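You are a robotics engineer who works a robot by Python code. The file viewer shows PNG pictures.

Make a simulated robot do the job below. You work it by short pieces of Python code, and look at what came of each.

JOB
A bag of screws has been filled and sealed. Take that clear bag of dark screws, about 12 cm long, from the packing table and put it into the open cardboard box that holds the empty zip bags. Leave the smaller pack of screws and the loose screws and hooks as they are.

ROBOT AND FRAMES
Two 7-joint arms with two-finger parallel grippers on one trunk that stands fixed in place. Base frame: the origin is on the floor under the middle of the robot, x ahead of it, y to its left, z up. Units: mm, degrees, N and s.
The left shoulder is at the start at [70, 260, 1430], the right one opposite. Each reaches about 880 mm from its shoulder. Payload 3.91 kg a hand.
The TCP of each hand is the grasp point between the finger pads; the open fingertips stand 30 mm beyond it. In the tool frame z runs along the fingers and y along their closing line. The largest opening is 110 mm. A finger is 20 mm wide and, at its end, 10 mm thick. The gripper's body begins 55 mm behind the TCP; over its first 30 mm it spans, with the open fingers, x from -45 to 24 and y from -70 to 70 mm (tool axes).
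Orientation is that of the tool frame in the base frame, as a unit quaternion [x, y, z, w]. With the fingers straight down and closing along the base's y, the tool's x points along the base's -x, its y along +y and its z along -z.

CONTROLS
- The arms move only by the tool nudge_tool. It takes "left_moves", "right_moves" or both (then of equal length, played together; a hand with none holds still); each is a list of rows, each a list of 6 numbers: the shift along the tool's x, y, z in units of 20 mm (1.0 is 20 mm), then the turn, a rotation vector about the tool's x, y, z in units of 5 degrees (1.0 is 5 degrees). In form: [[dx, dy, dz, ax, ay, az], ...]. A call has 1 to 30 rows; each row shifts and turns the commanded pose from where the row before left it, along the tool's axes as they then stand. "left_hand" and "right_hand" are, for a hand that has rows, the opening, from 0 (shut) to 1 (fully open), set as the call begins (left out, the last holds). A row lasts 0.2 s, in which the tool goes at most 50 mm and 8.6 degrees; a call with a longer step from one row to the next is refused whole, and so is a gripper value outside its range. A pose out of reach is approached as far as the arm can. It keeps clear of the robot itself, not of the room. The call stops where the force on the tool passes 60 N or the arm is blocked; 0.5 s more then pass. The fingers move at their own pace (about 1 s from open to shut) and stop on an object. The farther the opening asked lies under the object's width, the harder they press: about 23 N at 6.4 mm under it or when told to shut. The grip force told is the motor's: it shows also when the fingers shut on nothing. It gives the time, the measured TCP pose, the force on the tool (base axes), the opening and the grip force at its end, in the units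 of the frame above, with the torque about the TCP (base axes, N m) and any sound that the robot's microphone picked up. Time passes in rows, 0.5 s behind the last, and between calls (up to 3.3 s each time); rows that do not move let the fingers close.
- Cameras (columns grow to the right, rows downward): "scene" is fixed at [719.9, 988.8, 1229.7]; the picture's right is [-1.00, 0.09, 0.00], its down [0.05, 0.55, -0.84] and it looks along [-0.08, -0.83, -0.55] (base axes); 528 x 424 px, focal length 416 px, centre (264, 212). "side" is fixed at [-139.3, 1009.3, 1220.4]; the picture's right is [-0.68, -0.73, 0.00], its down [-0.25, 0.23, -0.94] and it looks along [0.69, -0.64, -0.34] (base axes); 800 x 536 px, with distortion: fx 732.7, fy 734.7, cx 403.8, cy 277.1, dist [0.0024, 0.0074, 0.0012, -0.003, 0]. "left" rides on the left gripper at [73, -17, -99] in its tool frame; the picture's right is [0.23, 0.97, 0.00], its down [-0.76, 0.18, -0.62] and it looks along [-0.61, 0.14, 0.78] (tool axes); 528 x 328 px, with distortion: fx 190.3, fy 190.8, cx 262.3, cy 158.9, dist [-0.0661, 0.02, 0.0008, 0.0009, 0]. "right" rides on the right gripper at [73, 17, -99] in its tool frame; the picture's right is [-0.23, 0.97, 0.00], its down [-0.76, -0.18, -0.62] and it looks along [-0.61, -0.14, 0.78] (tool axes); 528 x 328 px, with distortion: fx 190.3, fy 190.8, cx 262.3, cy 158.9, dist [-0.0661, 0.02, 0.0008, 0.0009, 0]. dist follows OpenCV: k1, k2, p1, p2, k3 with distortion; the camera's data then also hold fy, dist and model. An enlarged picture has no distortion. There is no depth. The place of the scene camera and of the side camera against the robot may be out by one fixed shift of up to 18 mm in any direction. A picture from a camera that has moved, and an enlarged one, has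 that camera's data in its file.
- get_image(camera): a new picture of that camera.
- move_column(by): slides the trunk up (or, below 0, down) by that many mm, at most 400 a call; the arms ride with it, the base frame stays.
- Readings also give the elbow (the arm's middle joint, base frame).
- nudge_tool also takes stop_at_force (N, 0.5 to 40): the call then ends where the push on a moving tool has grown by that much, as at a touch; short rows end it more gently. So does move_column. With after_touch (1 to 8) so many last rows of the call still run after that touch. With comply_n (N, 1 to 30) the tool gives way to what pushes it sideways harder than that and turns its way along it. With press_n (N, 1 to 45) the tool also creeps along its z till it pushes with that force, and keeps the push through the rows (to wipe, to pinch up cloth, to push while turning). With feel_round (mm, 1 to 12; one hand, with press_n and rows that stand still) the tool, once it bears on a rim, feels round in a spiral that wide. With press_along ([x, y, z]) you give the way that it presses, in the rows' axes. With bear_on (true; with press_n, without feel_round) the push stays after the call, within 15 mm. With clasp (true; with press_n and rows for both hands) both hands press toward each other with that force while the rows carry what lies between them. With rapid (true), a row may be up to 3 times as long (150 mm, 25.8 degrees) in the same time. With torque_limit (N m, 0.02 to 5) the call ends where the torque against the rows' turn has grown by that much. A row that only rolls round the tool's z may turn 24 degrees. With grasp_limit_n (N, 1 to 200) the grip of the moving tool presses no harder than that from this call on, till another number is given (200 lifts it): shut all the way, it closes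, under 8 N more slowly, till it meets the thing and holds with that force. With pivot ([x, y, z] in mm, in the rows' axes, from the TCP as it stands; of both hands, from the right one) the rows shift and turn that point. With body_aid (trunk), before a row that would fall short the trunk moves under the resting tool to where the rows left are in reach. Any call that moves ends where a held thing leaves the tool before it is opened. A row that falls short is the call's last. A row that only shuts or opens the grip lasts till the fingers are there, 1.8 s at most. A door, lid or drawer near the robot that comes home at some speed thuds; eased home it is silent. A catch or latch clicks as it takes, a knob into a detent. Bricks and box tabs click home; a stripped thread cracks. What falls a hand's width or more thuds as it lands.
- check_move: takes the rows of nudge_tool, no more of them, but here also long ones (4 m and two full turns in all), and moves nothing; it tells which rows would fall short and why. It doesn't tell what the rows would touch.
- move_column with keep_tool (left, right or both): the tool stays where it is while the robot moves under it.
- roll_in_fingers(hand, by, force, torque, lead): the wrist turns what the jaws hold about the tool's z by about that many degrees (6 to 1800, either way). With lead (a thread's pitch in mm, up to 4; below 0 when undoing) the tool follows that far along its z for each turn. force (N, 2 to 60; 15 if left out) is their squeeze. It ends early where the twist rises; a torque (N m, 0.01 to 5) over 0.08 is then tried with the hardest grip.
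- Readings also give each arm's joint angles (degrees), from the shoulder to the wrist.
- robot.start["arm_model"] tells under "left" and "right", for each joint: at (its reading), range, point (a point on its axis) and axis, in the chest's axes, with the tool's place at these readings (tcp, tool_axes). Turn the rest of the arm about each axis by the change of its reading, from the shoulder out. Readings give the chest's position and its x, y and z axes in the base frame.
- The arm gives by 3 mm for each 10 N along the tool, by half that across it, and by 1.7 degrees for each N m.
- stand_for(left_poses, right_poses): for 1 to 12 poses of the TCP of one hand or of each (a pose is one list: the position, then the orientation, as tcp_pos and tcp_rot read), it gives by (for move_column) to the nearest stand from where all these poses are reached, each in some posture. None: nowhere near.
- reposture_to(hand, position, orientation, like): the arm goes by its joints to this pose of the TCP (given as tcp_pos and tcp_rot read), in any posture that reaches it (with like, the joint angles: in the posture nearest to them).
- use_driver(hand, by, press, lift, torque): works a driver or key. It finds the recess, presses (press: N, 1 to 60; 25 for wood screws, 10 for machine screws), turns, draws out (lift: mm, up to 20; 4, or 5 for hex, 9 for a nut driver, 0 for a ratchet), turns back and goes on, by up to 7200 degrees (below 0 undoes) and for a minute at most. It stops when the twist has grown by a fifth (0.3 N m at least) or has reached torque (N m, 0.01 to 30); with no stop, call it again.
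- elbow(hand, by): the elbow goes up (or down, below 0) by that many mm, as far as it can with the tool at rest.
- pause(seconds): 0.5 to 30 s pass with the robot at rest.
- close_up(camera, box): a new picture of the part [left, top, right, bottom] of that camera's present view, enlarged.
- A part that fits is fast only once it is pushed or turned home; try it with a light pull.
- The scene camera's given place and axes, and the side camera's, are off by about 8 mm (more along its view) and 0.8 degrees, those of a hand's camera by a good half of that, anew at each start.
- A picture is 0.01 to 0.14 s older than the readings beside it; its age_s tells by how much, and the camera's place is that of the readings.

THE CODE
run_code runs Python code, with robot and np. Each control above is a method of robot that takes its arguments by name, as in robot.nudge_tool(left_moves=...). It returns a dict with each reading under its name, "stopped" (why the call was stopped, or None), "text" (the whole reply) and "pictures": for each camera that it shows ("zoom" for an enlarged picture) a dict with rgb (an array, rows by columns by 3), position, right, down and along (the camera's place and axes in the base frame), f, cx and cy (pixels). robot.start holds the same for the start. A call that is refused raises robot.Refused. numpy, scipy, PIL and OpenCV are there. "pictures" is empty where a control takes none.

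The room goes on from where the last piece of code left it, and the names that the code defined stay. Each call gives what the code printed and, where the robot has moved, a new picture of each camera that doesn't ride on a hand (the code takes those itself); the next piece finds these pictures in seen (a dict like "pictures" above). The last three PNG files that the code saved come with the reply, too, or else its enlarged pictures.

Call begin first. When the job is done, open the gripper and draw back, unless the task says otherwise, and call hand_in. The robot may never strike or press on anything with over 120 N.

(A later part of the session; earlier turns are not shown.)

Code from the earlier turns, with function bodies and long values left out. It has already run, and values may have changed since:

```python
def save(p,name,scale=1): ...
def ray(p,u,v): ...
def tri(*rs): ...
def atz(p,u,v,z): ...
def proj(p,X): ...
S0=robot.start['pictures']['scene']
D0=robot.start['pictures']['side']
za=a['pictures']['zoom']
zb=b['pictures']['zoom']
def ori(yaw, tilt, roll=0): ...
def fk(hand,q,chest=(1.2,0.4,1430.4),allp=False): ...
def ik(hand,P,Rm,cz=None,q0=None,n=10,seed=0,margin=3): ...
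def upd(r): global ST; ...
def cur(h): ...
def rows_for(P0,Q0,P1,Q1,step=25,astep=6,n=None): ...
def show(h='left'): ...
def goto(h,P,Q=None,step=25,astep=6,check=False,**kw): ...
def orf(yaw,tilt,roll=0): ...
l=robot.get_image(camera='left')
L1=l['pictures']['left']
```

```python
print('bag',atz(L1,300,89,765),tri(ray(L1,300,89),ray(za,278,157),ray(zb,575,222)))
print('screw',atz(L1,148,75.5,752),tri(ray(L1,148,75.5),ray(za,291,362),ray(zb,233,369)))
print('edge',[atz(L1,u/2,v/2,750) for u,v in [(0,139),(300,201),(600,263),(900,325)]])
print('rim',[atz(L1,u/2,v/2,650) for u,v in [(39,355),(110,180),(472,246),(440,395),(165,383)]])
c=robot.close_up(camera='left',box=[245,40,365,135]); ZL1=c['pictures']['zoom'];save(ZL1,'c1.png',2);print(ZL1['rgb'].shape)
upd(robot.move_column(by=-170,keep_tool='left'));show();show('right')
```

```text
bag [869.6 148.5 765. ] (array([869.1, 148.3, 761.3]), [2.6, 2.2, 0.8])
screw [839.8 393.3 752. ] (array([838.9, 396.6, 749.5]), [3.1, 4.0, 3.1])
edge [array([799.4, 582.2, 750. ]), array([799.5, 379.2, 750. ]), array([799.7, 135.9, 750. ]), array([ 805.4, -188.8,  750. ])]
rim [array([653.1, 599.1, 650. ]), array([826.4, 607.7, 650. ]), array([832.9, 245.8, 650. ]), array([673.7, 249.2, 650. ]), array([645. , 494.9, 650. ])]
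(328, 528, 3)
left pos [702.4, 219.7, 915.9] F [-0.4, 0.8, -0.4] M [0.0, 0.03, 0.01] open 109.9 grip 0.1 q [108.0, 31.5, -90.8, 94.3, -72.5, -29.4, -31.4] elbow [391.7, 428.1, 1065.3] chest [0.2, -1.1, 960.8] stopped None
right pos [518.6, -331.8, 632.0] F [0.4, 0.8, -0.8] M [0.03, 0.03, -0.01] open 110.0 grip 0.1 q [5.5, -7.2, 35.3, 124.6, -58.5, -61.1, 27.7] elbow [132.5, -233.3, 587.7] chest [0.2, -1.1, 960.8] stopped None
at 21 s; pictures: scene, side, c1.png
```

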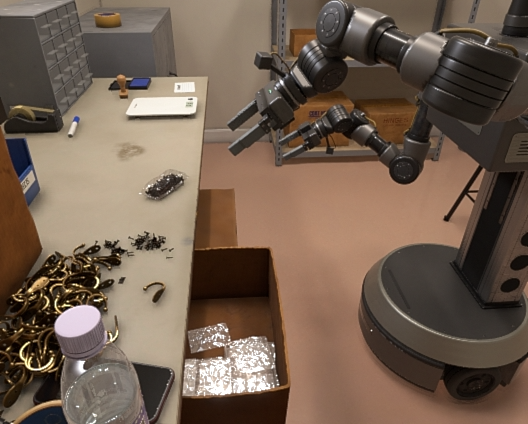

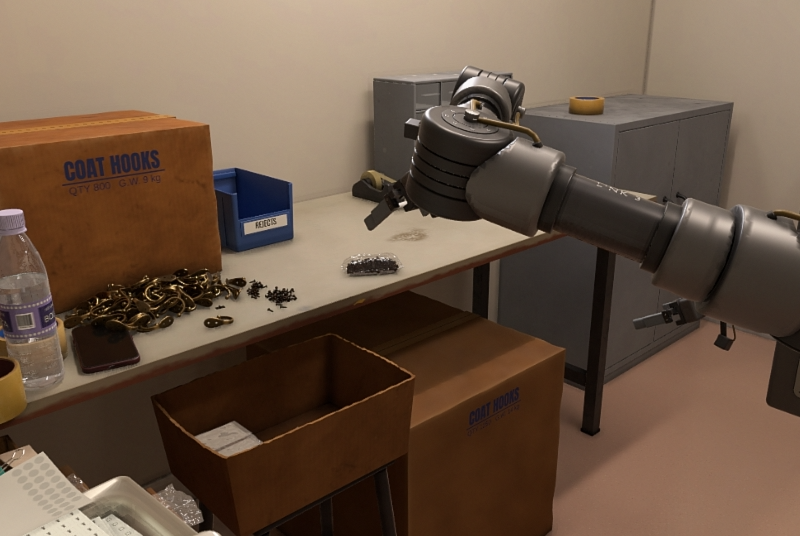

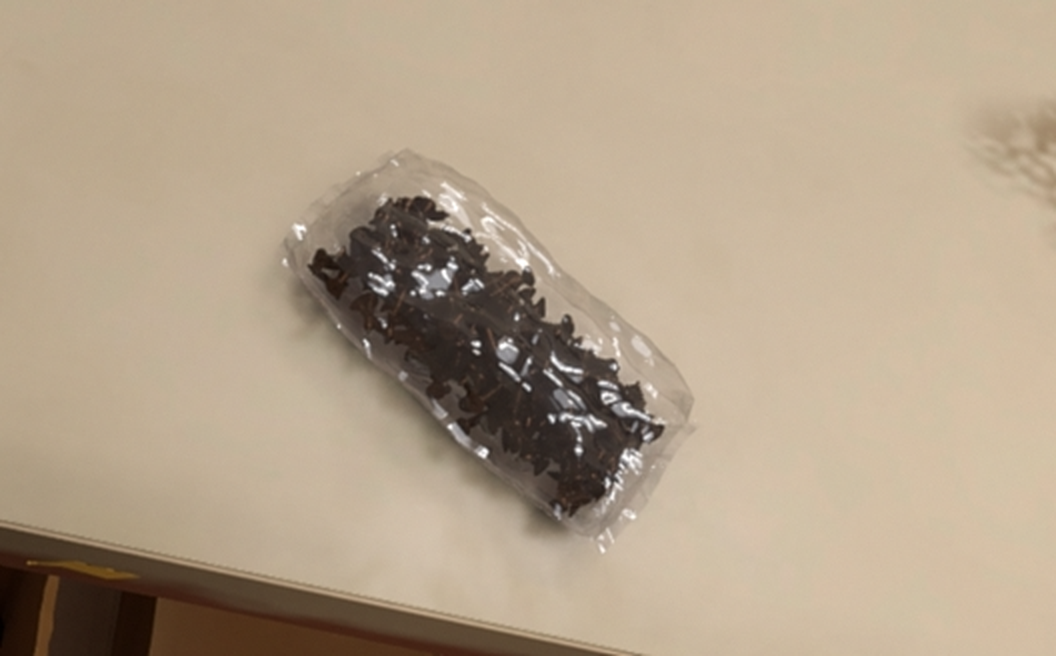

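```python
C=np.array([atz(ZL1,u/2,v/2,763) for u,v in [(405,150),(283,255),(603,552),(697,425)]]);print(C,C.mean(0))
ax=(C[0]+C[1]-C[2]-C[3])/2;print(np.linalg.norm(ax),np.degrees(np.arctan2(ax[1],ax[0])),np.linalg.norm(C[0]-C[1]),np.linalg.norm(C[2]-C[3]))
P0,Q0=cur('left')
for yaw,tilt in [(0,50),(10,50),(20,50),(10,55),(20,55),(30,55),(30,60),(35,60)]:
    Q=orf(yaw,tilt);G=np.array([863,143,765])-Q.apply([0,0,18]);G[2]=752+30*np.cos(np.radians(tilt))+10*np.sin(np.radians(tilt))
    rows=rows_for(P0,Q0,G+[-40,-10,60],Q,n=8)+rows_for(G+[-40,-10,60],Q,G,Q,n=4)
    print(yaw,tilt,G.round(),robot.check_move(left_moves=rows)['text'])
```

```text
[[923.4 175.9 763. ]
 [883.2 203.5 763. ]
 [822.1 111.7 763. ]
 [864.   88.6 763. ]] [873.175 144.925 763.   ]
107.93176084915872 56.06699923573778 48.76269065586921 47.845793963524095
0 50 [849. 143. 779.] every row is in reach
10 50 [849. 141. 779.] every row is in reach
20 50 [850. 138. 779.] every row is in reach
10 55 [848. 140. 777.] every row is in reach
20 55 [849. 138. 777.] every row is in reach
30 55 [850. 136. 777.] every row is in reach
30 60 [850. 135. 776.] every row is in reach
35 60 [850. 134. 776.] every row is in reach
at 21 s; pictures: scene, side
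```

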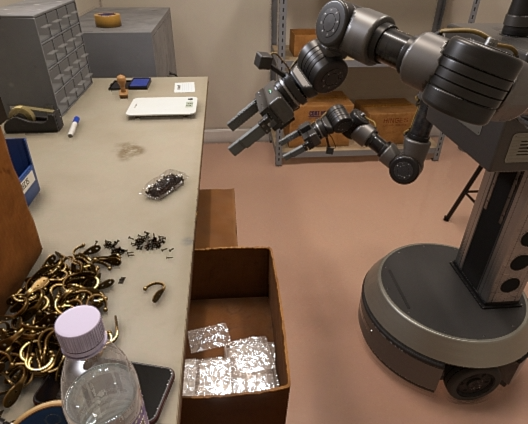

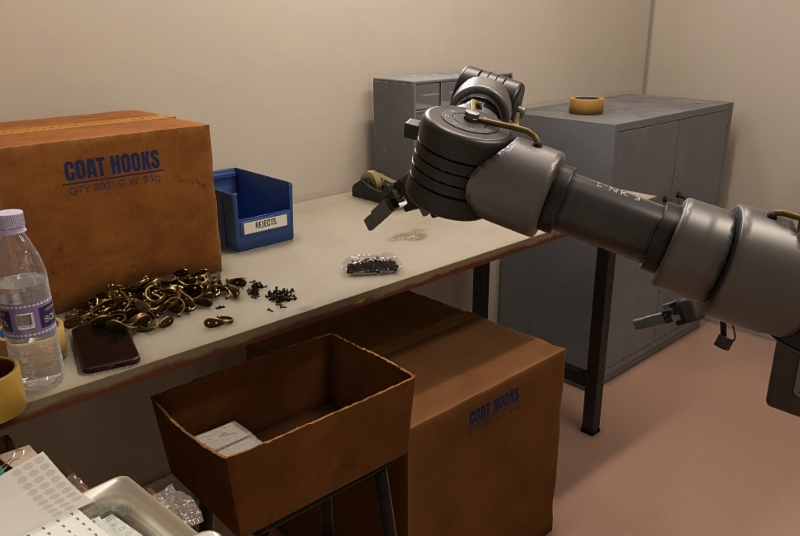

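```python
def gpose(c,yaw,tilt,zt=752,clr=0):
    Q=orf(yaw,tilt);G=np.array([c[0],c[1],765.])-Q.apply([0,0,18]);G[2]=zt+clr+30*np.cos(np.radians(tilt))+10*np.sin(np.radians(tilt));return G,Q
for yaw,tilt in [(20,45),(25,50),(30,50),(35,50),(30,55),(35,55),(40,55),(40,60),(45,60)]:
    G,Q=gpose((869,141),yaw,tilt)
    rows=rows_for(P0,Q0,G+[-20,-10,60],Q,n=8)+rows_for(G+[-20,-10,60],Q,G,Q,n=4)
    print(yaw,tilt,G.round(),robot.check_move(left_moves=rows)['text'])
G,Q=gpose((869,141),28,53)
goto('left',G+[-30,-12,65],Q,step=20,astep=4)
l=robot.get_image(camera='left');L2=l['pictures']['left'];save(L2,'l.png',2)
```

```text
20 45 [857. 137. 780.] every row is in reach
25 50 [857. 135. 779.] every row is in reach
30 50 [857. 134. 779.] every row is in reach
35 50 [858. 133. 779.] left hand would fall short: row 11, 12 (row 11: the arm is stretched; short by 17.0 mm and 0.0 degrees; no clear posture reaches the last pose from here; with body_aid the robot looks for a place from which the rows are in reach)
30 55 [856. 134. 777.] every row is in reach
35 55 [857. 133. 777.] left hand would fall short: row 12 (row 12: the arm is stretched; short by 14.0 mm and 0.0 degrees; no clear posture reaches the last pose from here; it does with the tool turned by [-14.0, -10.0, -25.0] degrees about the base axes; with body_aid the robot looks for a place from which the rows are in reach)
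40 55 [858. 132. 777.] left hand would fall short: row 9, 10, 11, 12 (row 9: the arm is stretched; short by 9.0 mm and 0.0 degrees; no clear posture reaches the last pose from here; with body_aid the robot looks for a place from which the rows are in reach)
40 60 [857. 131. 776.] left hand would fall short: row 10, 11, 12 (row 10: the arm is stretched; short by 13.0 mm and 0.0 degrees; no clear posture reaches the last pose from here; it does with the tool turned by [-11.0, -10.0, -26.0] degrees about the base axes; with body_aid the robot looks for a place from which the rows are in reach)
45 60 [858. 130. 776.] left hand would fall short: row 8, 9, 10, 11, 12 (row 8: the arm is stretched; short by 8.0 mm and 2.0 degrees; no clear posture reaches the last pose from here; with body_aid the robot looks for a place from which the rows are in reach)
left pos [825.2, 122.6, 846.4] F [0.4, -0.4, 0.0] M [-0.02, -0.01, -0.02] open 109.9 grip 0.0 q [96.8, -15.8, -97.5, 9.0, -60.1, -30.9, -44.8] elbow [423.0, 127.5, 998.1] chest [-0.2, -1.1, 960.8] stopped None
at 23 s; pictures: scene, side, l.png
```

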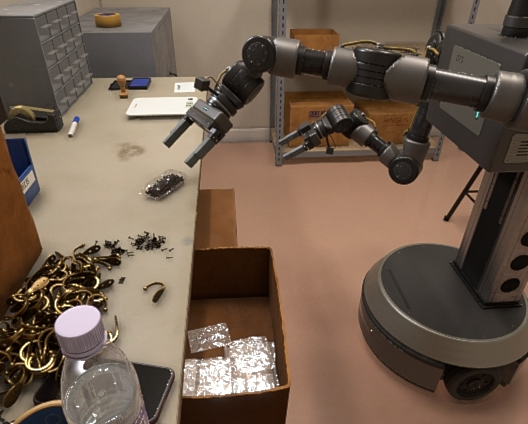

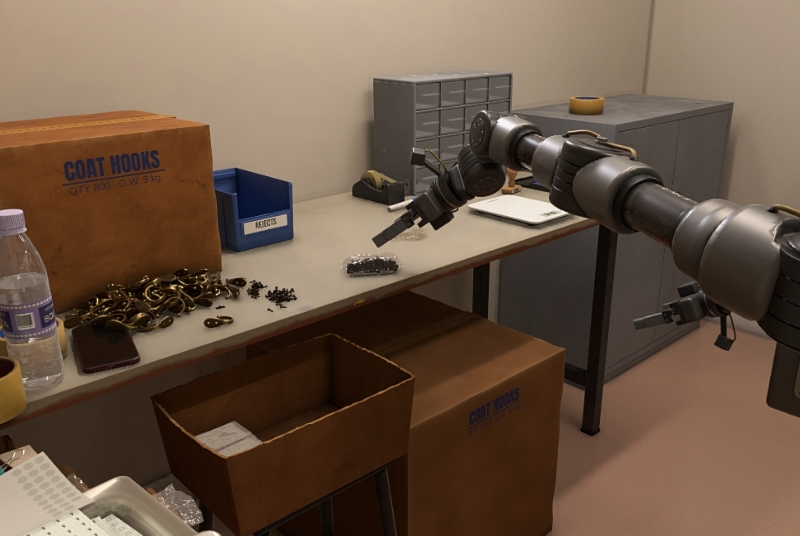

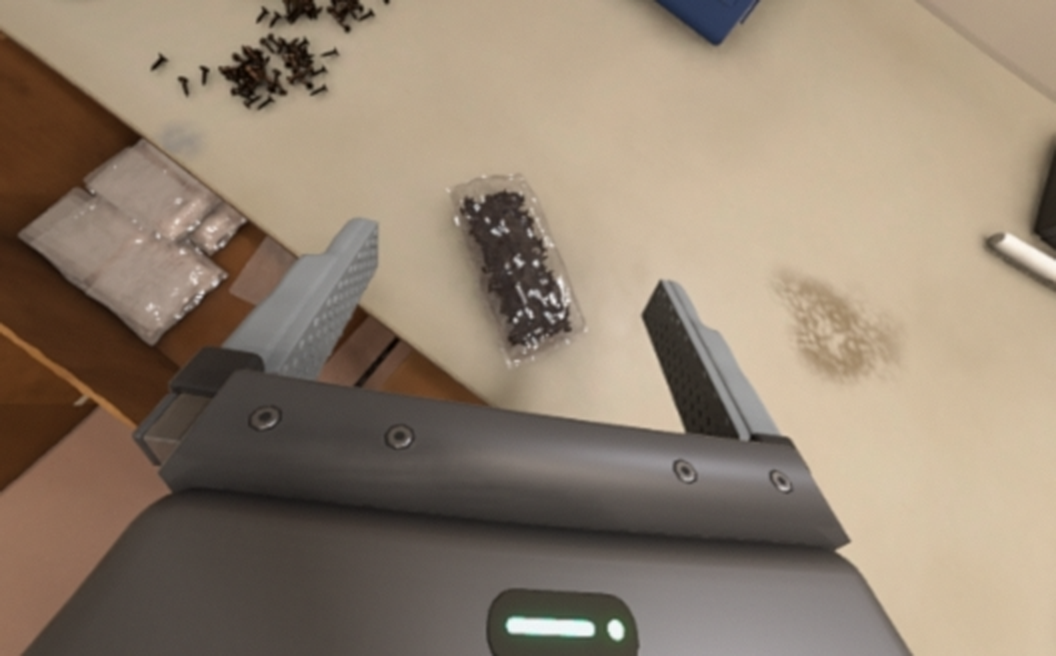

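```python
c=robot.close_up(camera='left',box=[190,75,330,195]); ZL2=c['pictures']['zoom'];save(ZL2,'c1.png',2)
for a1,a2 in zip([(405,150),(283,255),(603,552),(697,425)],[(521,174),(447,189),(508,367),(588,329)]):
    print(tri(ray(ZL1,a1[0]/2,a1[1]/2),ray(L2,a2[0]/2,a2[1]/2)),atz(L2,a2[0]/2,a2[1]/2,763))
print('screw',tri(ray(L1,148,75.5),ray(L2,79.5,31)))
print('stain',tri(ray(L1,395,67),ray(L2,420,166)))
P,Qc=cur('left');print((Qc*Q.inv()).as_rotvec(degrees=True))
for yaw,tilt in [(28,53),(25,50),(20,47)]:
    G,Q=gpose((868,140),yaw,tilt,zt=748); goto('left',G,Q,step=8,check=True)
c=robot.close_up(camera='side',box=[320,190,450,290]); save(c['pictures']['zoom'],'c2.png',1)
```

```text
(array([922.6, 175.5, 762.5]), [1.0, 1.0]) [921.2 174.8 763. ]
(array([884.9, 202.9, 760. ]), [0.6, 0.6]) [882.8 201.3 763. ]
(array([822.5, 110.7, 761.5]), [0.6, 0.6]) [821.8 110.3 763. ]
(array([868.9,  85.5, 756.8]), [0.5, 0.5]) [866.9  86.8 763. ]
screw (array([840.6, 394.2, 750. ]), [0.3, 0.3])
stain (array([986.7, -60.3, 755.6]), [3.1, 3.1])
[ 0.0364974  -0.01532838  0.20915812]
every row is in reach
every row is in reach
every row is in reach
at 23 s; pictures: scene, side, c1.png, c2.png
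```

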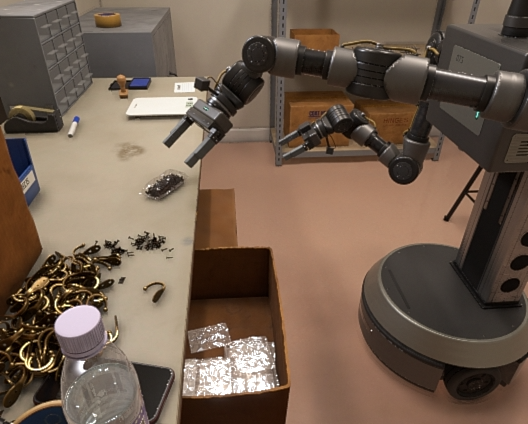

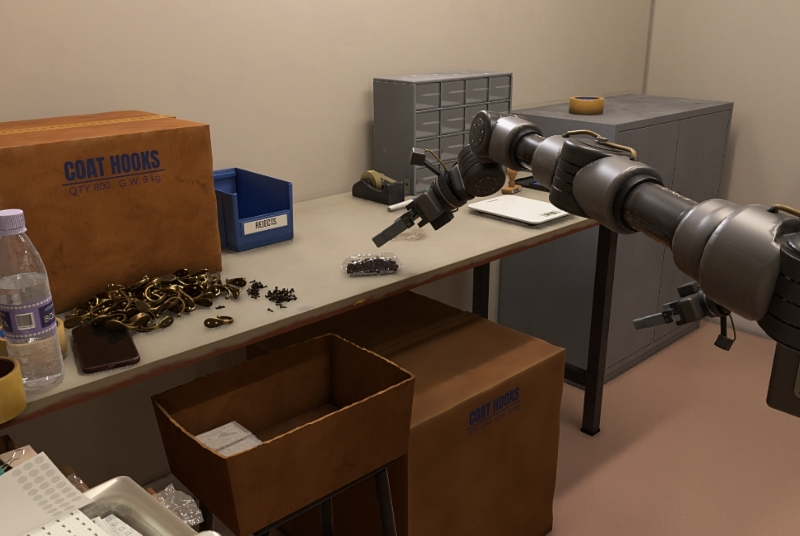

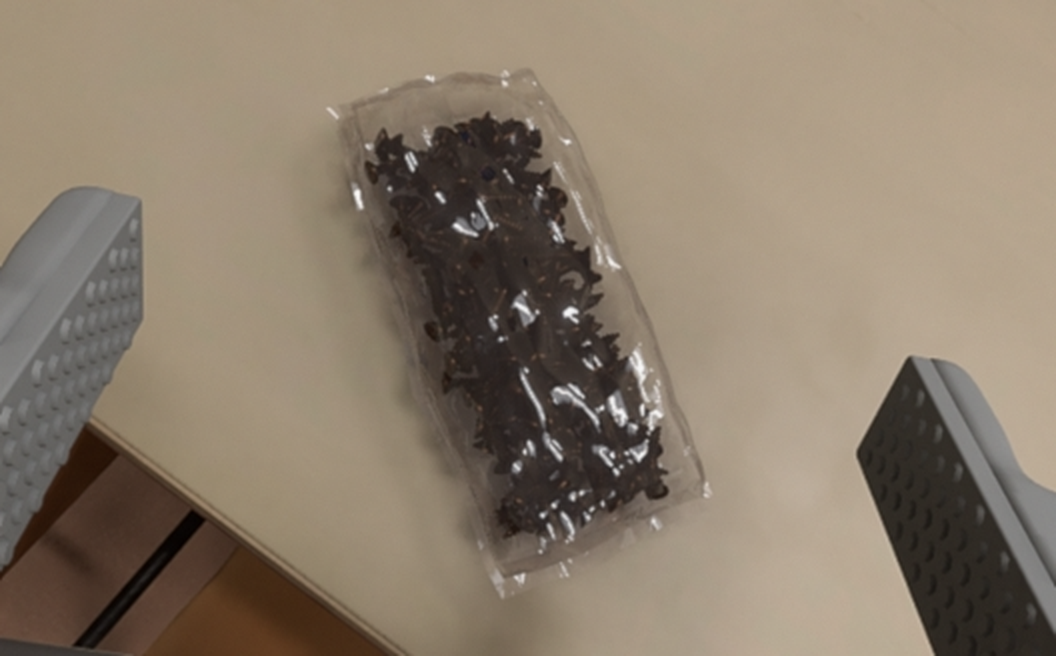

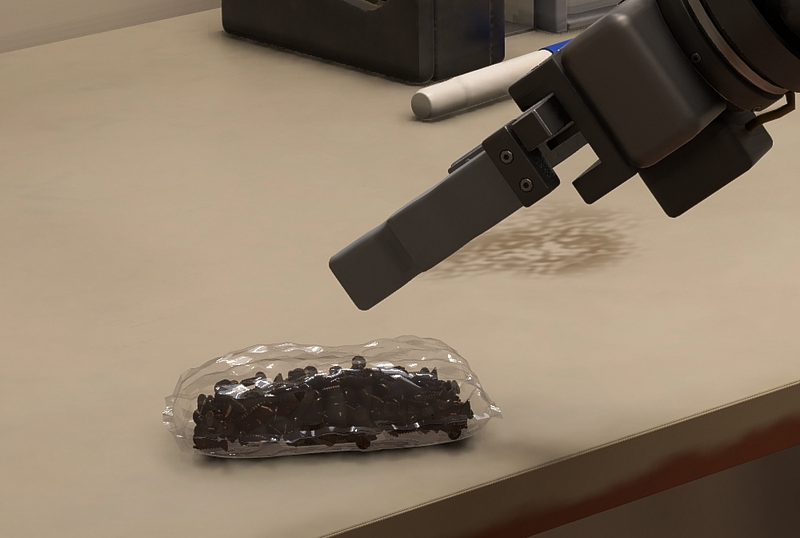

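```python
G,Q=gpose((872,142),28,52,zt=750);print(G)
goto('left',G+[0,0,25],Q,step=10,astep=3,check=True)
goto('left',G+[0,0,25],Q,step=10,astep=3,stop_at_force=8)
goto('left',G+[0,0,4],Q,step=3,astep=3,stop_at_force=4)
l=robot.get_image(camera='left');save(l['pictures']['left'],'l.png',2)
c=robot.close_up(camera='side',box=[320,200,450,300]); save(c['pictures']['zoom'],'c2.png',1)
c=robot.close_up(camera='scene',box=[125,130,245,220]); save(c['pictures']['zoom'],'c1.png',1.5)
```

```text
[859.47610044 135.34092448 776.3499518 ]
every row is in reach
left pos [860.7, 135.4, 801.3] F [-0.6, 0.1, -0.7] M [0.01, 0.0, 0.03] open 109.9 grip 0.1 q [85.6, -11.8, -56.8, 9.4, -19.2, -56.2, -97.5] elbow [436.3, 158.3, 951.8] chest [0.0, -0.7, 960.4] stopped None
left pos [859.4, 135.2, 778.1] F [-0.5, -0.5, -0.7] M [-0.03, 0.01, 0.01] open 109.9 grip 0.1 q [81.6, -10.2, -54.4, 15.0, -13.1, -59.5, -102.3] elbow [435.5, 167.8, 924.3] chest [-0.8, -0.1, 960.2] stopped None
at 28 s; pictures: scene, side, l.png, c2.png, c1.png
```

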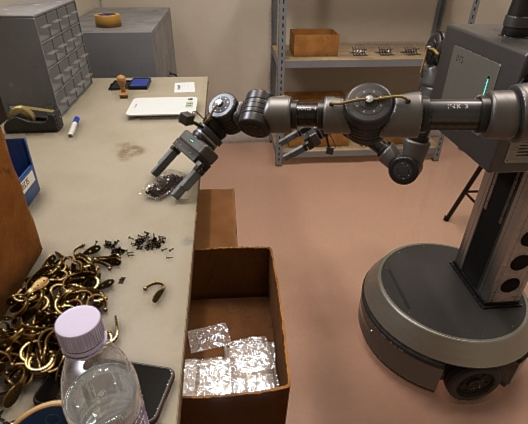

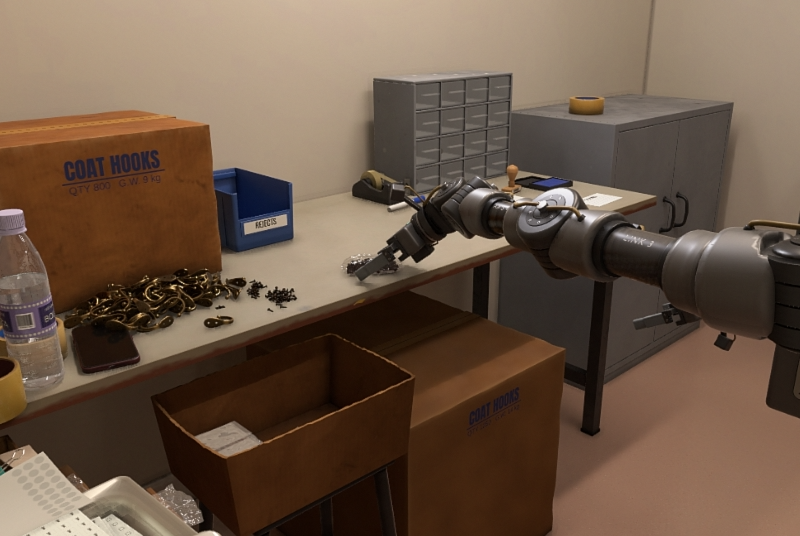

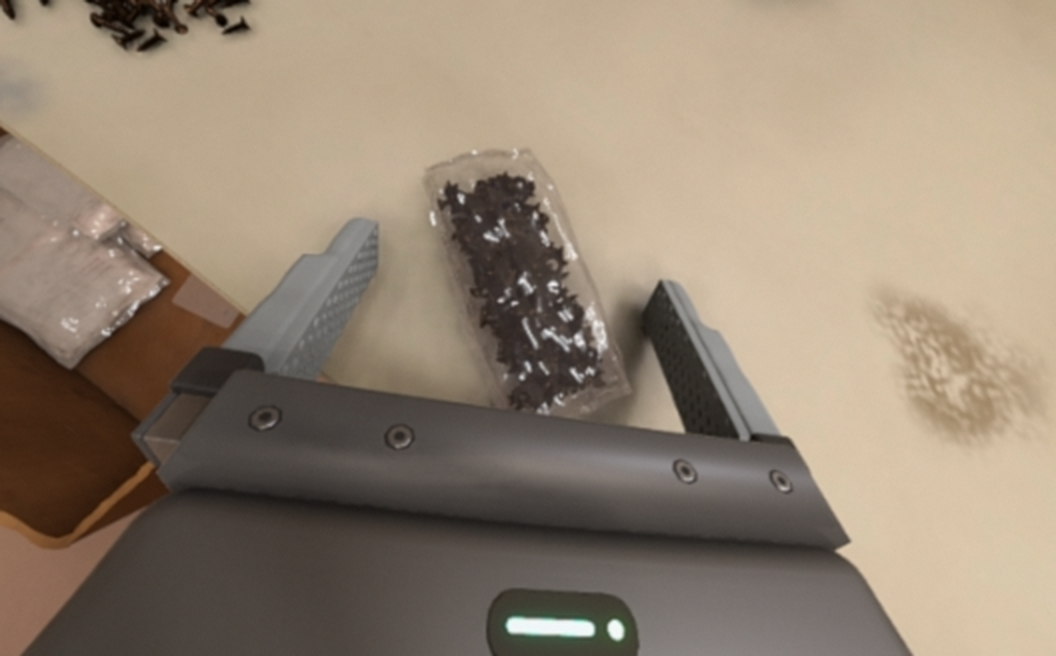

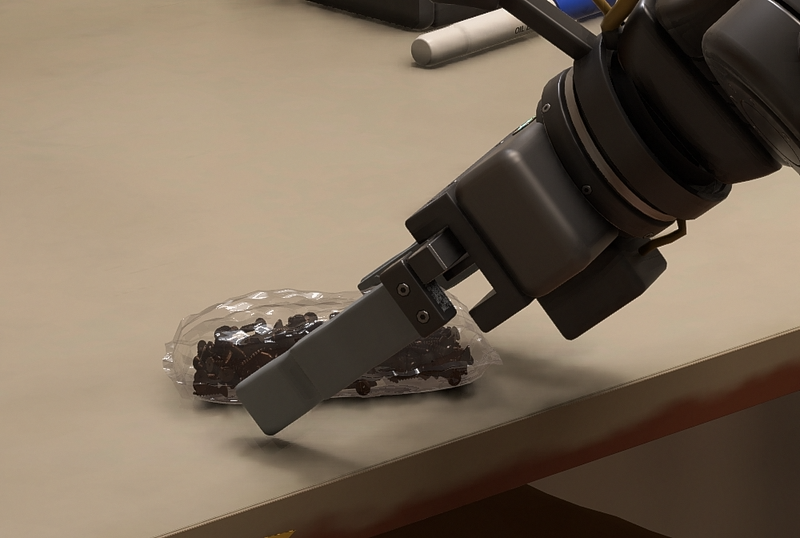

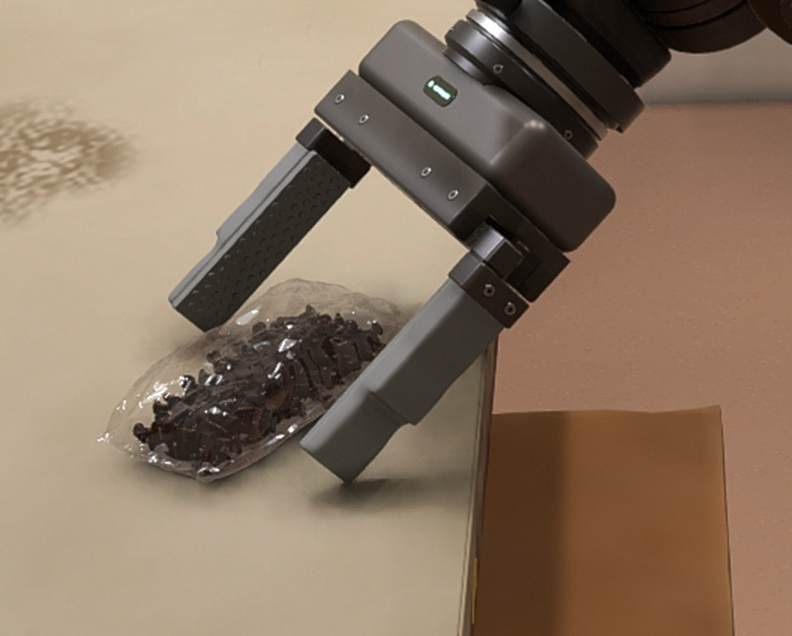

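```python
r=upd(robot.nudge_tool(left_moves=[[0]*6]*10,left_hand=0,grasp_limit_n=7));show();print(r['text'])
l=robot.get_image(camera='left');save(l['pictures']['left'],'l.png',2)
c=robot.close_up(camera='side',box=[320,200,450,300]); save(c['pictures']['zoom'],'c2.png',1)
c=robot.close_up(camera='scene',box=[125,130,245,220]); save(c['pictures']['zoom'],'c1.png',1.5)
```

```text
left pos [859.7, 135.2, 779.2] F [-0.2, 0.5, 0.0] M [-0.03, -0.01, 0.01] open 48.7 grip 6.1 q [80.9, -9.4, -54.3, 17.2, -13.1, -60.7, -102.4] elbow [440.2, 172.2, 923.6] chest [-0.9, 0.0, 960.3] stopped None
time_s: 34.7
left_tcp_pos: [859.7, 135.2, 779.2]
left_tcp_rot: [0.87, 0.219, 0.428, -0.107]
left_contact_force: [-0.2, 0.5, 0.0]
left_mean force: [-0.09, -0.19, 0.37]
left_moment: [-0.03, -0.01, 0.01]
left_opening: 48.7
left_grasp_force: 6.1
left_joint angles: [80.9, -9.4, -54.3, 17.2, -13.1, -60.7, -102.4]
left_elbow: [440.2, 172.2, 923.6]
right_tcp_pos: [518.1, -332.0, 631.9]
right_tcp_rot: [0.0, 0.866, 0.0, 0.499]
right_contact_force: [1.5, -0.6, -1.2]
right_mean force: [0.11, 0.07, 0.02]
right_moment: [-0.01, -0.03, 0.01]
right_opening: 110.0
right_grasp_force: 0.0
right_joint angles: [5.6, -6.8, 35.3, 124.9, -59.4, -61.3, 29.0]
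right_elbow: [133.6, -233.5, 585.9]
left joints allow a turn about the tool's z of: [70.0, -310.0]
trunk travel left (down, up): [-470.0, 470.0]
chest position: [-0.9, 0.0, 960.3]
chest axes: [[1.0, 0.0, -0.0001], [0.0, 1.0, 0.0001], [0.0001, -0.0001, 1.0]]
at 35 s; pictures: scene, side, l.png, c2.png, c1.png
```

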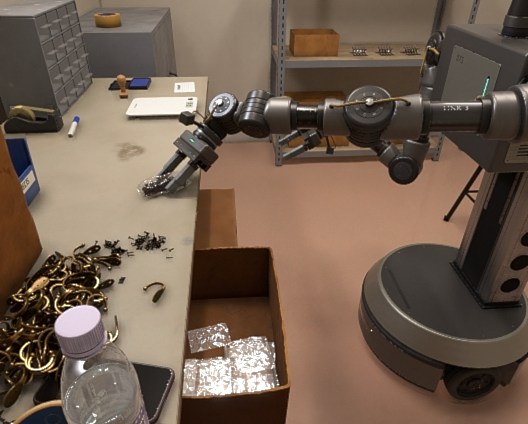

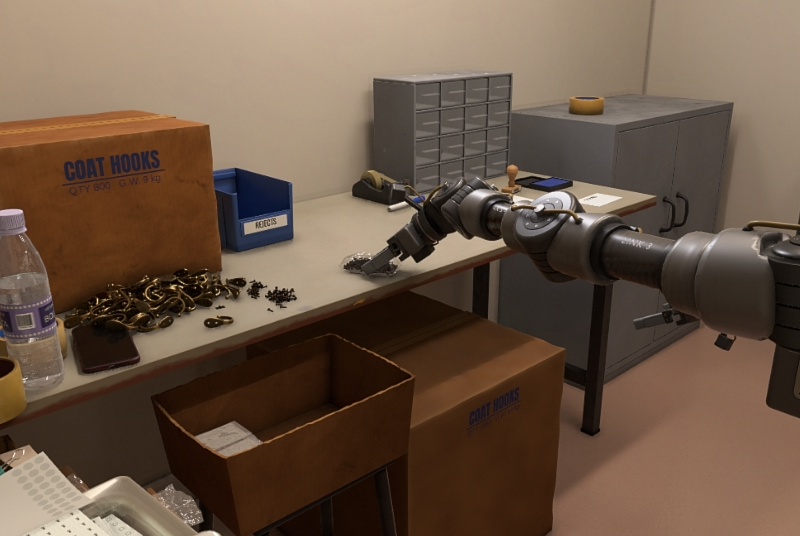

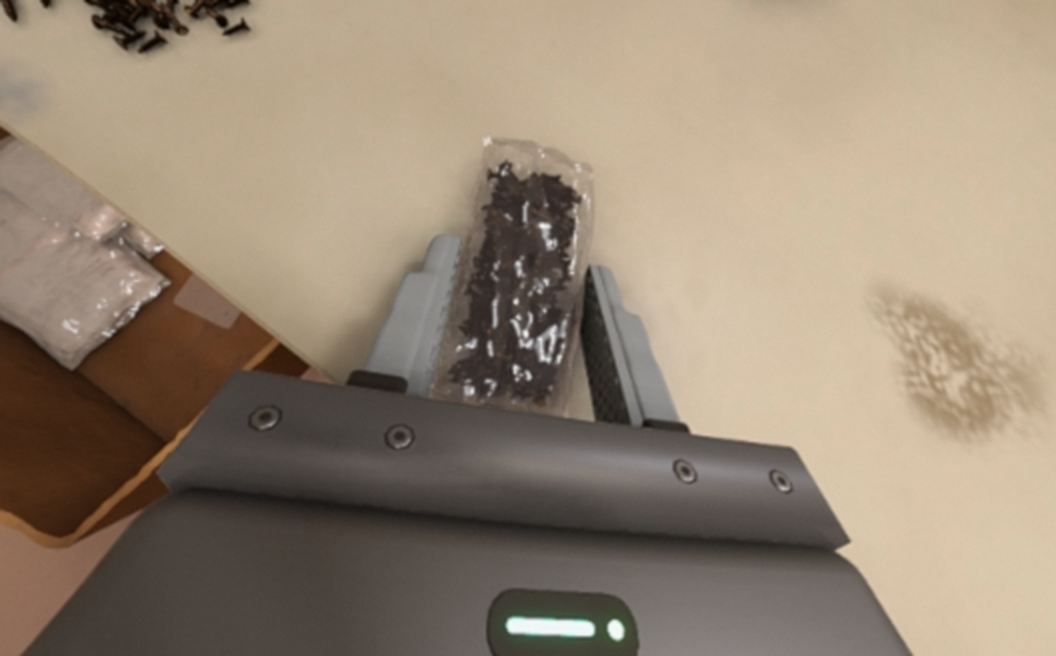

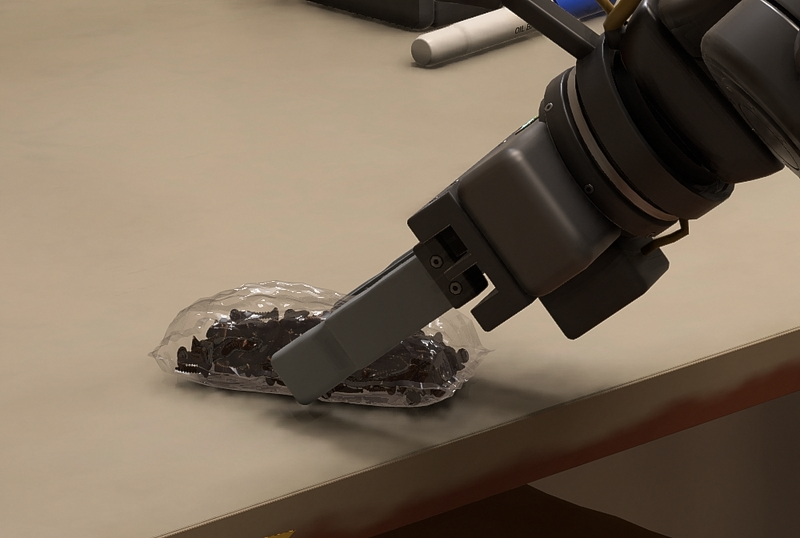

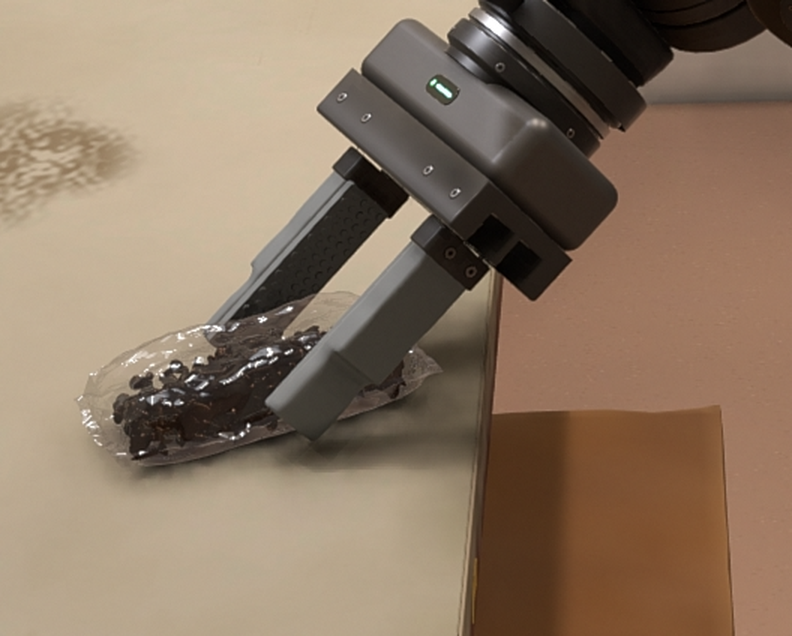

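```python
r=upd(robot.nudge_tool(left_moves=[[0]*6]*5,left_hand=0,grasp_limit_n=14));show()
P,Qc=cur('left')
goto('left',P+[-4,0,25],Qc,step=5)
r=upd(robot.pause(seconds=1.5));print(r['left_mean force']);show()
l=robot.get_image(camera='left');save(l['pictures']['left'],'l.png',2)
c=robot.close_up(camera='side',box=[320,200,450,300]); save(c['pictures']['zoom'],'c2.png',1)
```

```text
left pos [859.7, 135.2, 779.2] F [0.1, -0.3, 0.2] M [-0.02, 0.0, -0.02] open 48.2 grip 13.1 q [81.0, -9.5, -54.3, 17.0, -12.9, -60.6, -102.6] elbow [440.2, 172.2, 923.6] chest [-0.9, 0.0, 960.3] stopped None
left pos [856.0, 134.3, 804.1] F [0.0, 0.9, -1.7] M [-0.03, 0.0, -0.01] open 48.2 grip 13.3 q [81.5, -6.9, -53.3, 24.3, -17.8, -65.9, -99.6] elbow [440.3, 188.6, 921.9] chest [-0.6, -0.1, 960.3] stopped None
[0.31, -0.08, -1.75]
left pos [856.0, 134.5, 803.7] F [-0.4, 0.1, -1.4] M [-0.04, 0.01, -0.01] open 48.2 grip 13.3 q [81.5, -6.9, -53.3, 24.3, -17.8, -65.9, -99.6] elbow [440.3, 188.6, 921.9] chest [-0.6, 0.1, 960.3] stopped None
at 39 s; pictures: scene, side, l.png, c2.png
```

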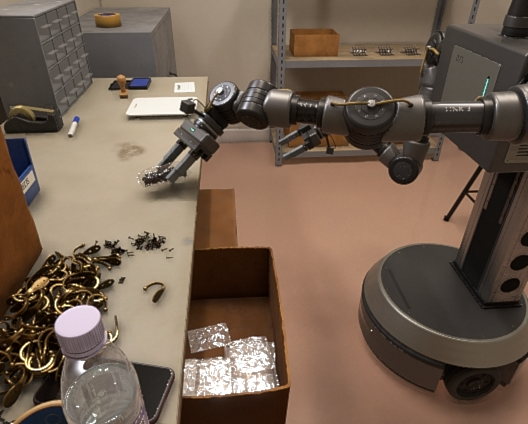

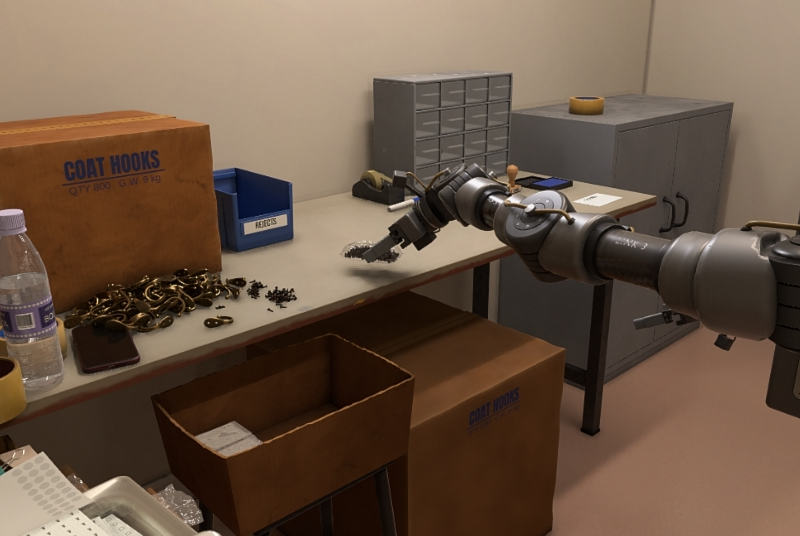

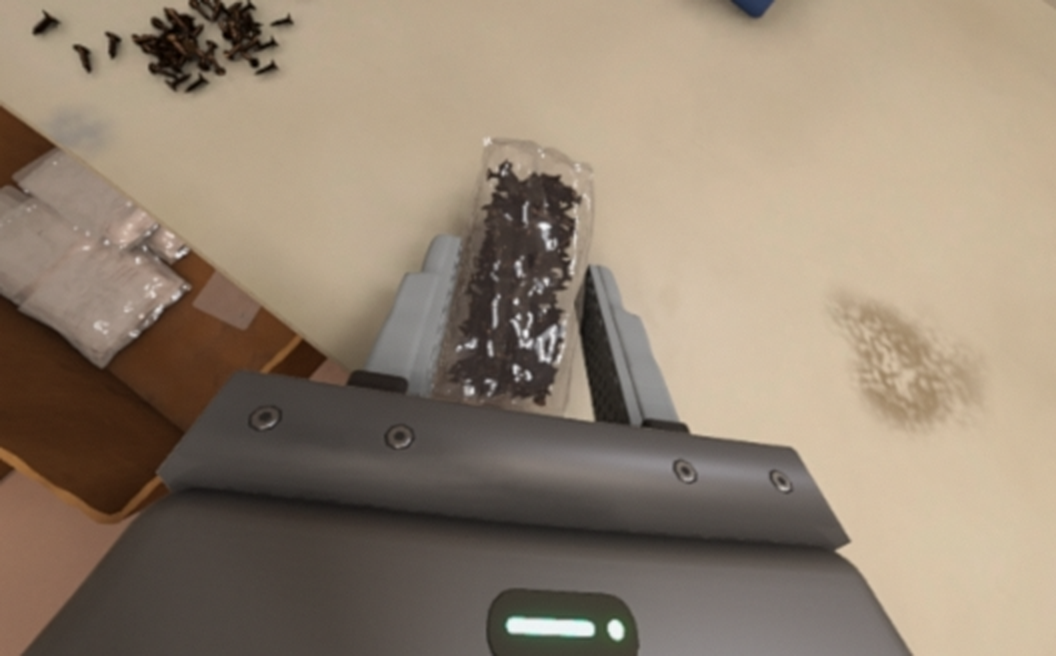

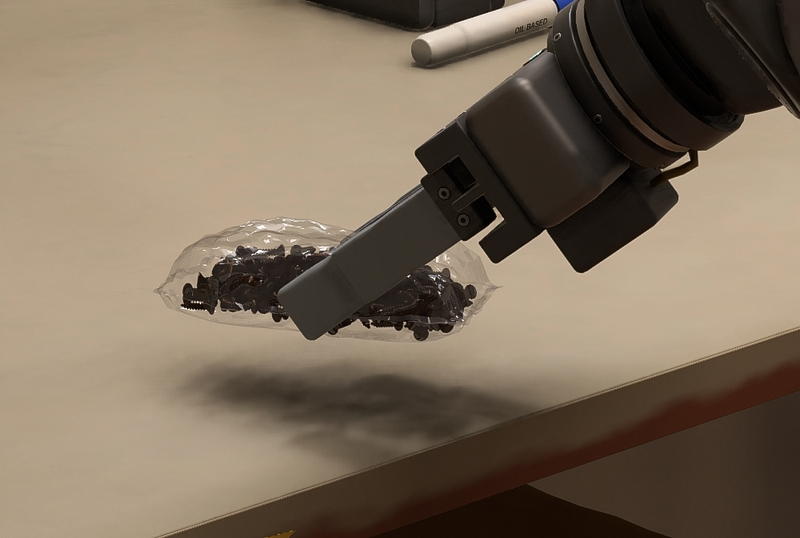

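```python
goto('left',[827,185,804],orf(0,52),step=8,astep=3)
P0,Q0=cur('left')
for tilt in [38,35,32,29,26]:
    G,Q=gpose((842,185),0,tilt,zt=752.5)
    rows=rows_for(P0,Q0,[827,185,779],Q0,n=2)+rows_for(np.array([827,185,779.]),Q0,G,Q,n=8)+rows_for(G,Q,G+[-10,0,30],Q,n=3)
    print(tilt,G.round(),robot.check_move(left_moves=rows)['text'])
l=robot.get_image(camera='left');L3=l['pictures']['left'];save(L3,'l.png',2)
c=robot.close_up(camera='scene',box=[125,130,245,220]); save(c['pictures']['zoom'],'c1.png',1.5)
```

```text
left pos [826.4, 185.3, 804.7] F [-0.1, 0.6, -1.4] M [0.01, 0.03, 0.02] open 48.2 grip 12.8 q [70.9, 14.0, -40.8, 59.8, -45.5, -57.3, -102.3] elbow [426.6, 332.2, 859.2] chest [-0.6, 0.3, 960.3] stopped None
38 [831. 185. 782.] every row is in reach
35 [832. 185. 783.] every row is in reach
32 [832. 185. 783.] every row is in reach
29 [833. 185. 784.] every row is in reach
26 [834. 185. 784.] every row is in reach
at 41 s; pictures: scene, side, l.png, c1.png
```

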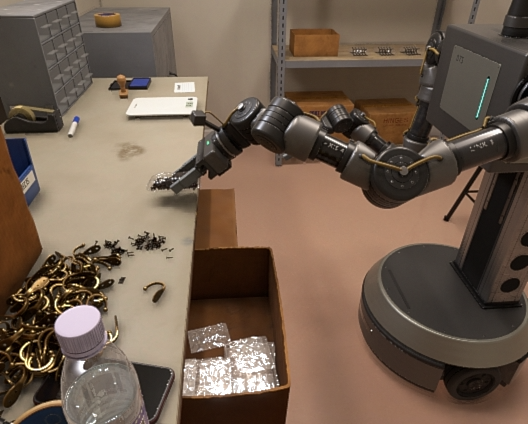

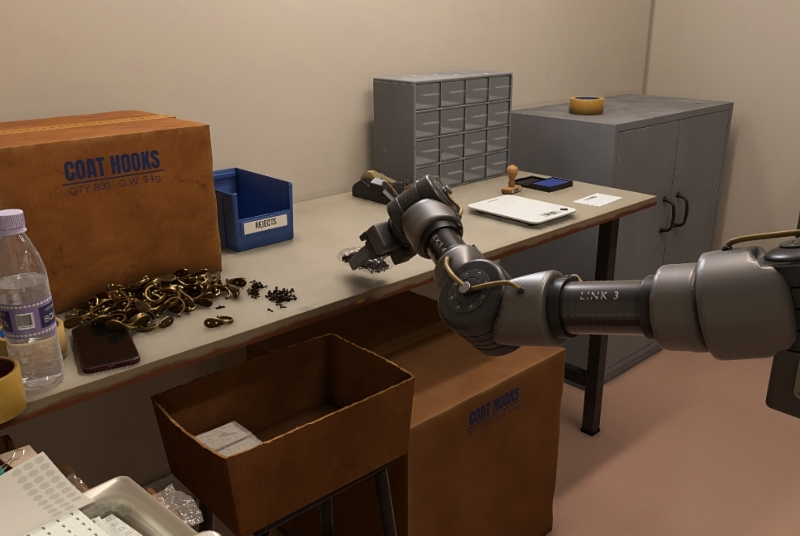

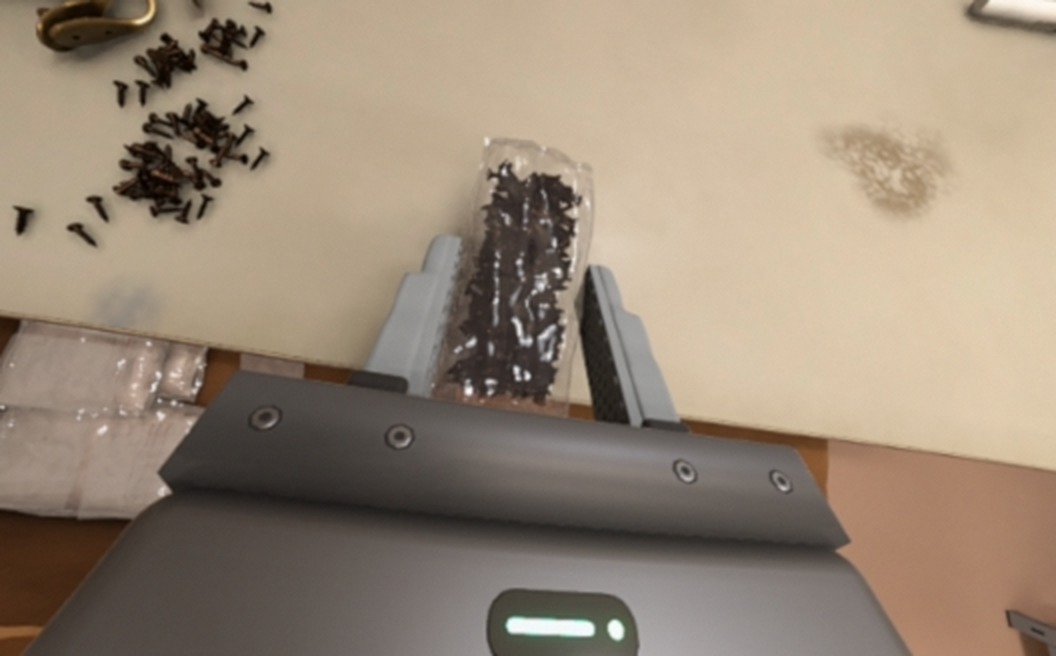

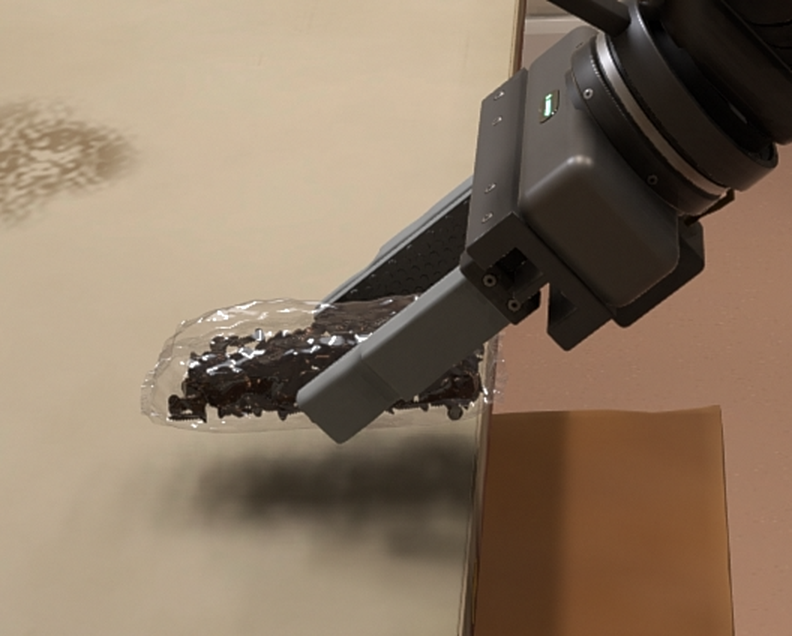

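```python
goto('left',[830,185,786],orf(0,52),step=5,stop_at_force=5)
goto('left',[830,185,778.5],orf(0,52),step=1.5,stop_at_force=2.5)
r=upd(robot.pause(seconds=1.0));print(r['left_mean force']);show()
```

```text
left pos [829.1, 185.9, 786.2] F [-0.9, -0.9, -1.7] M [-0.04, 0.06, -0.04] open 48.2 grip 13.0 q [70.0, 14.2, -43.2, 58.7, -42.1, -55.3, -103.4] elbow [424.6, 332.4, 853.7] chest [-0.7, 0.1, 960.3] stopped None
left pos [832.1, 183.5, 779.0] F [-0.2, -0.4, -0.6] M [0.03, -0.06, -0.03] open 48.2 grip 13.5 q [69.7, 14.1, -44.2, 58.2, -40.5, -54.5, -103.9] elbow [428.8, 328.8, 852.3] chest [-0.8, 0.1, 960.3] stopped None
[-0.27, 0.08, 0.25]
left pos [832.1, 183.6, 778.8] F [-0.1, 0.6, 0.1] M [0.0, -0.05, -0.02] open 48.2 grip 12.8 q [69.7, 14.2, -44.2, 58.2, -40.5, -54.5, -103.9] elbow [425.5, 332.3, 849.7] chest [-0.8, 0.1, 960.3] stopped None
at 45 s; pictures: scene, side
```

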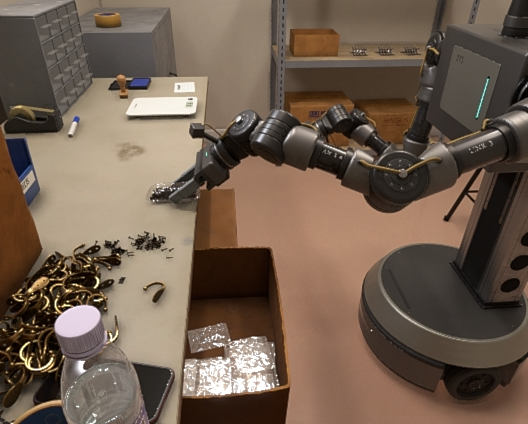

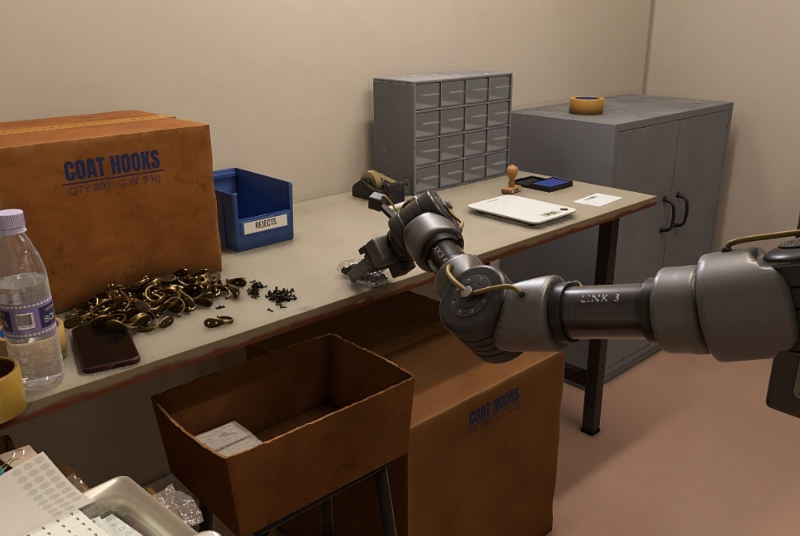

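```python
r=upd(robot.nudge_tool(left_moves=[[0]*6]*5,left_hand=0.68));show()
G,Q=gpose((846,184),0,28,zt=752.5);print(G)
goto('left',G+[0,0,6],Q,step=5,astep=3,check=True)
goto('left',G+[0,0,6],Q,step=5,astep=3,stop_at_force=8)
l=robot.get_image(camera='left');L3=l['pictures']['left'];save(L3,'l.png',2)
c=robot.close_up(camera='scene',box=[125,130,245,220]); save(c['pictures']['zoom'],'c1.png',1.5)
c=robot.close_up(camera='side',box=[320,200,450,300]); save(c['pictures']['zoom'],'c2.png',1)
```

```text
left pos [830.4, 185.0, 778.6] F [0.6, 0.9, -1.2] M [0.0, 0.0, 0.01] open 74.3 grip 0.0 q [69.6, 14.2, -44.4, 58.1, -40.3, -54.3, -103.9] elbow [425.5, 332.3, 849.7] chest [-0.8, 0.1, 960.3] stopped None
[837.54951187 184.         783.68314341]
every row is in reach
left pos [836.6, 183.2, 789.3] F [-0.6, -0.6, 0.1] M [-0.01, -0.01, 0.01] open 74.3 grip 0.0 q [87.6, -2.5, -16.5, 7.2, -29.3, -62.9, -142.8] elbow [449.5, 236.1, 974.2] chest [-0.6, 0.3, 960.4] stopped None
at 49 s; pictures: scene, side, l.png, c1.png, c2.png
```

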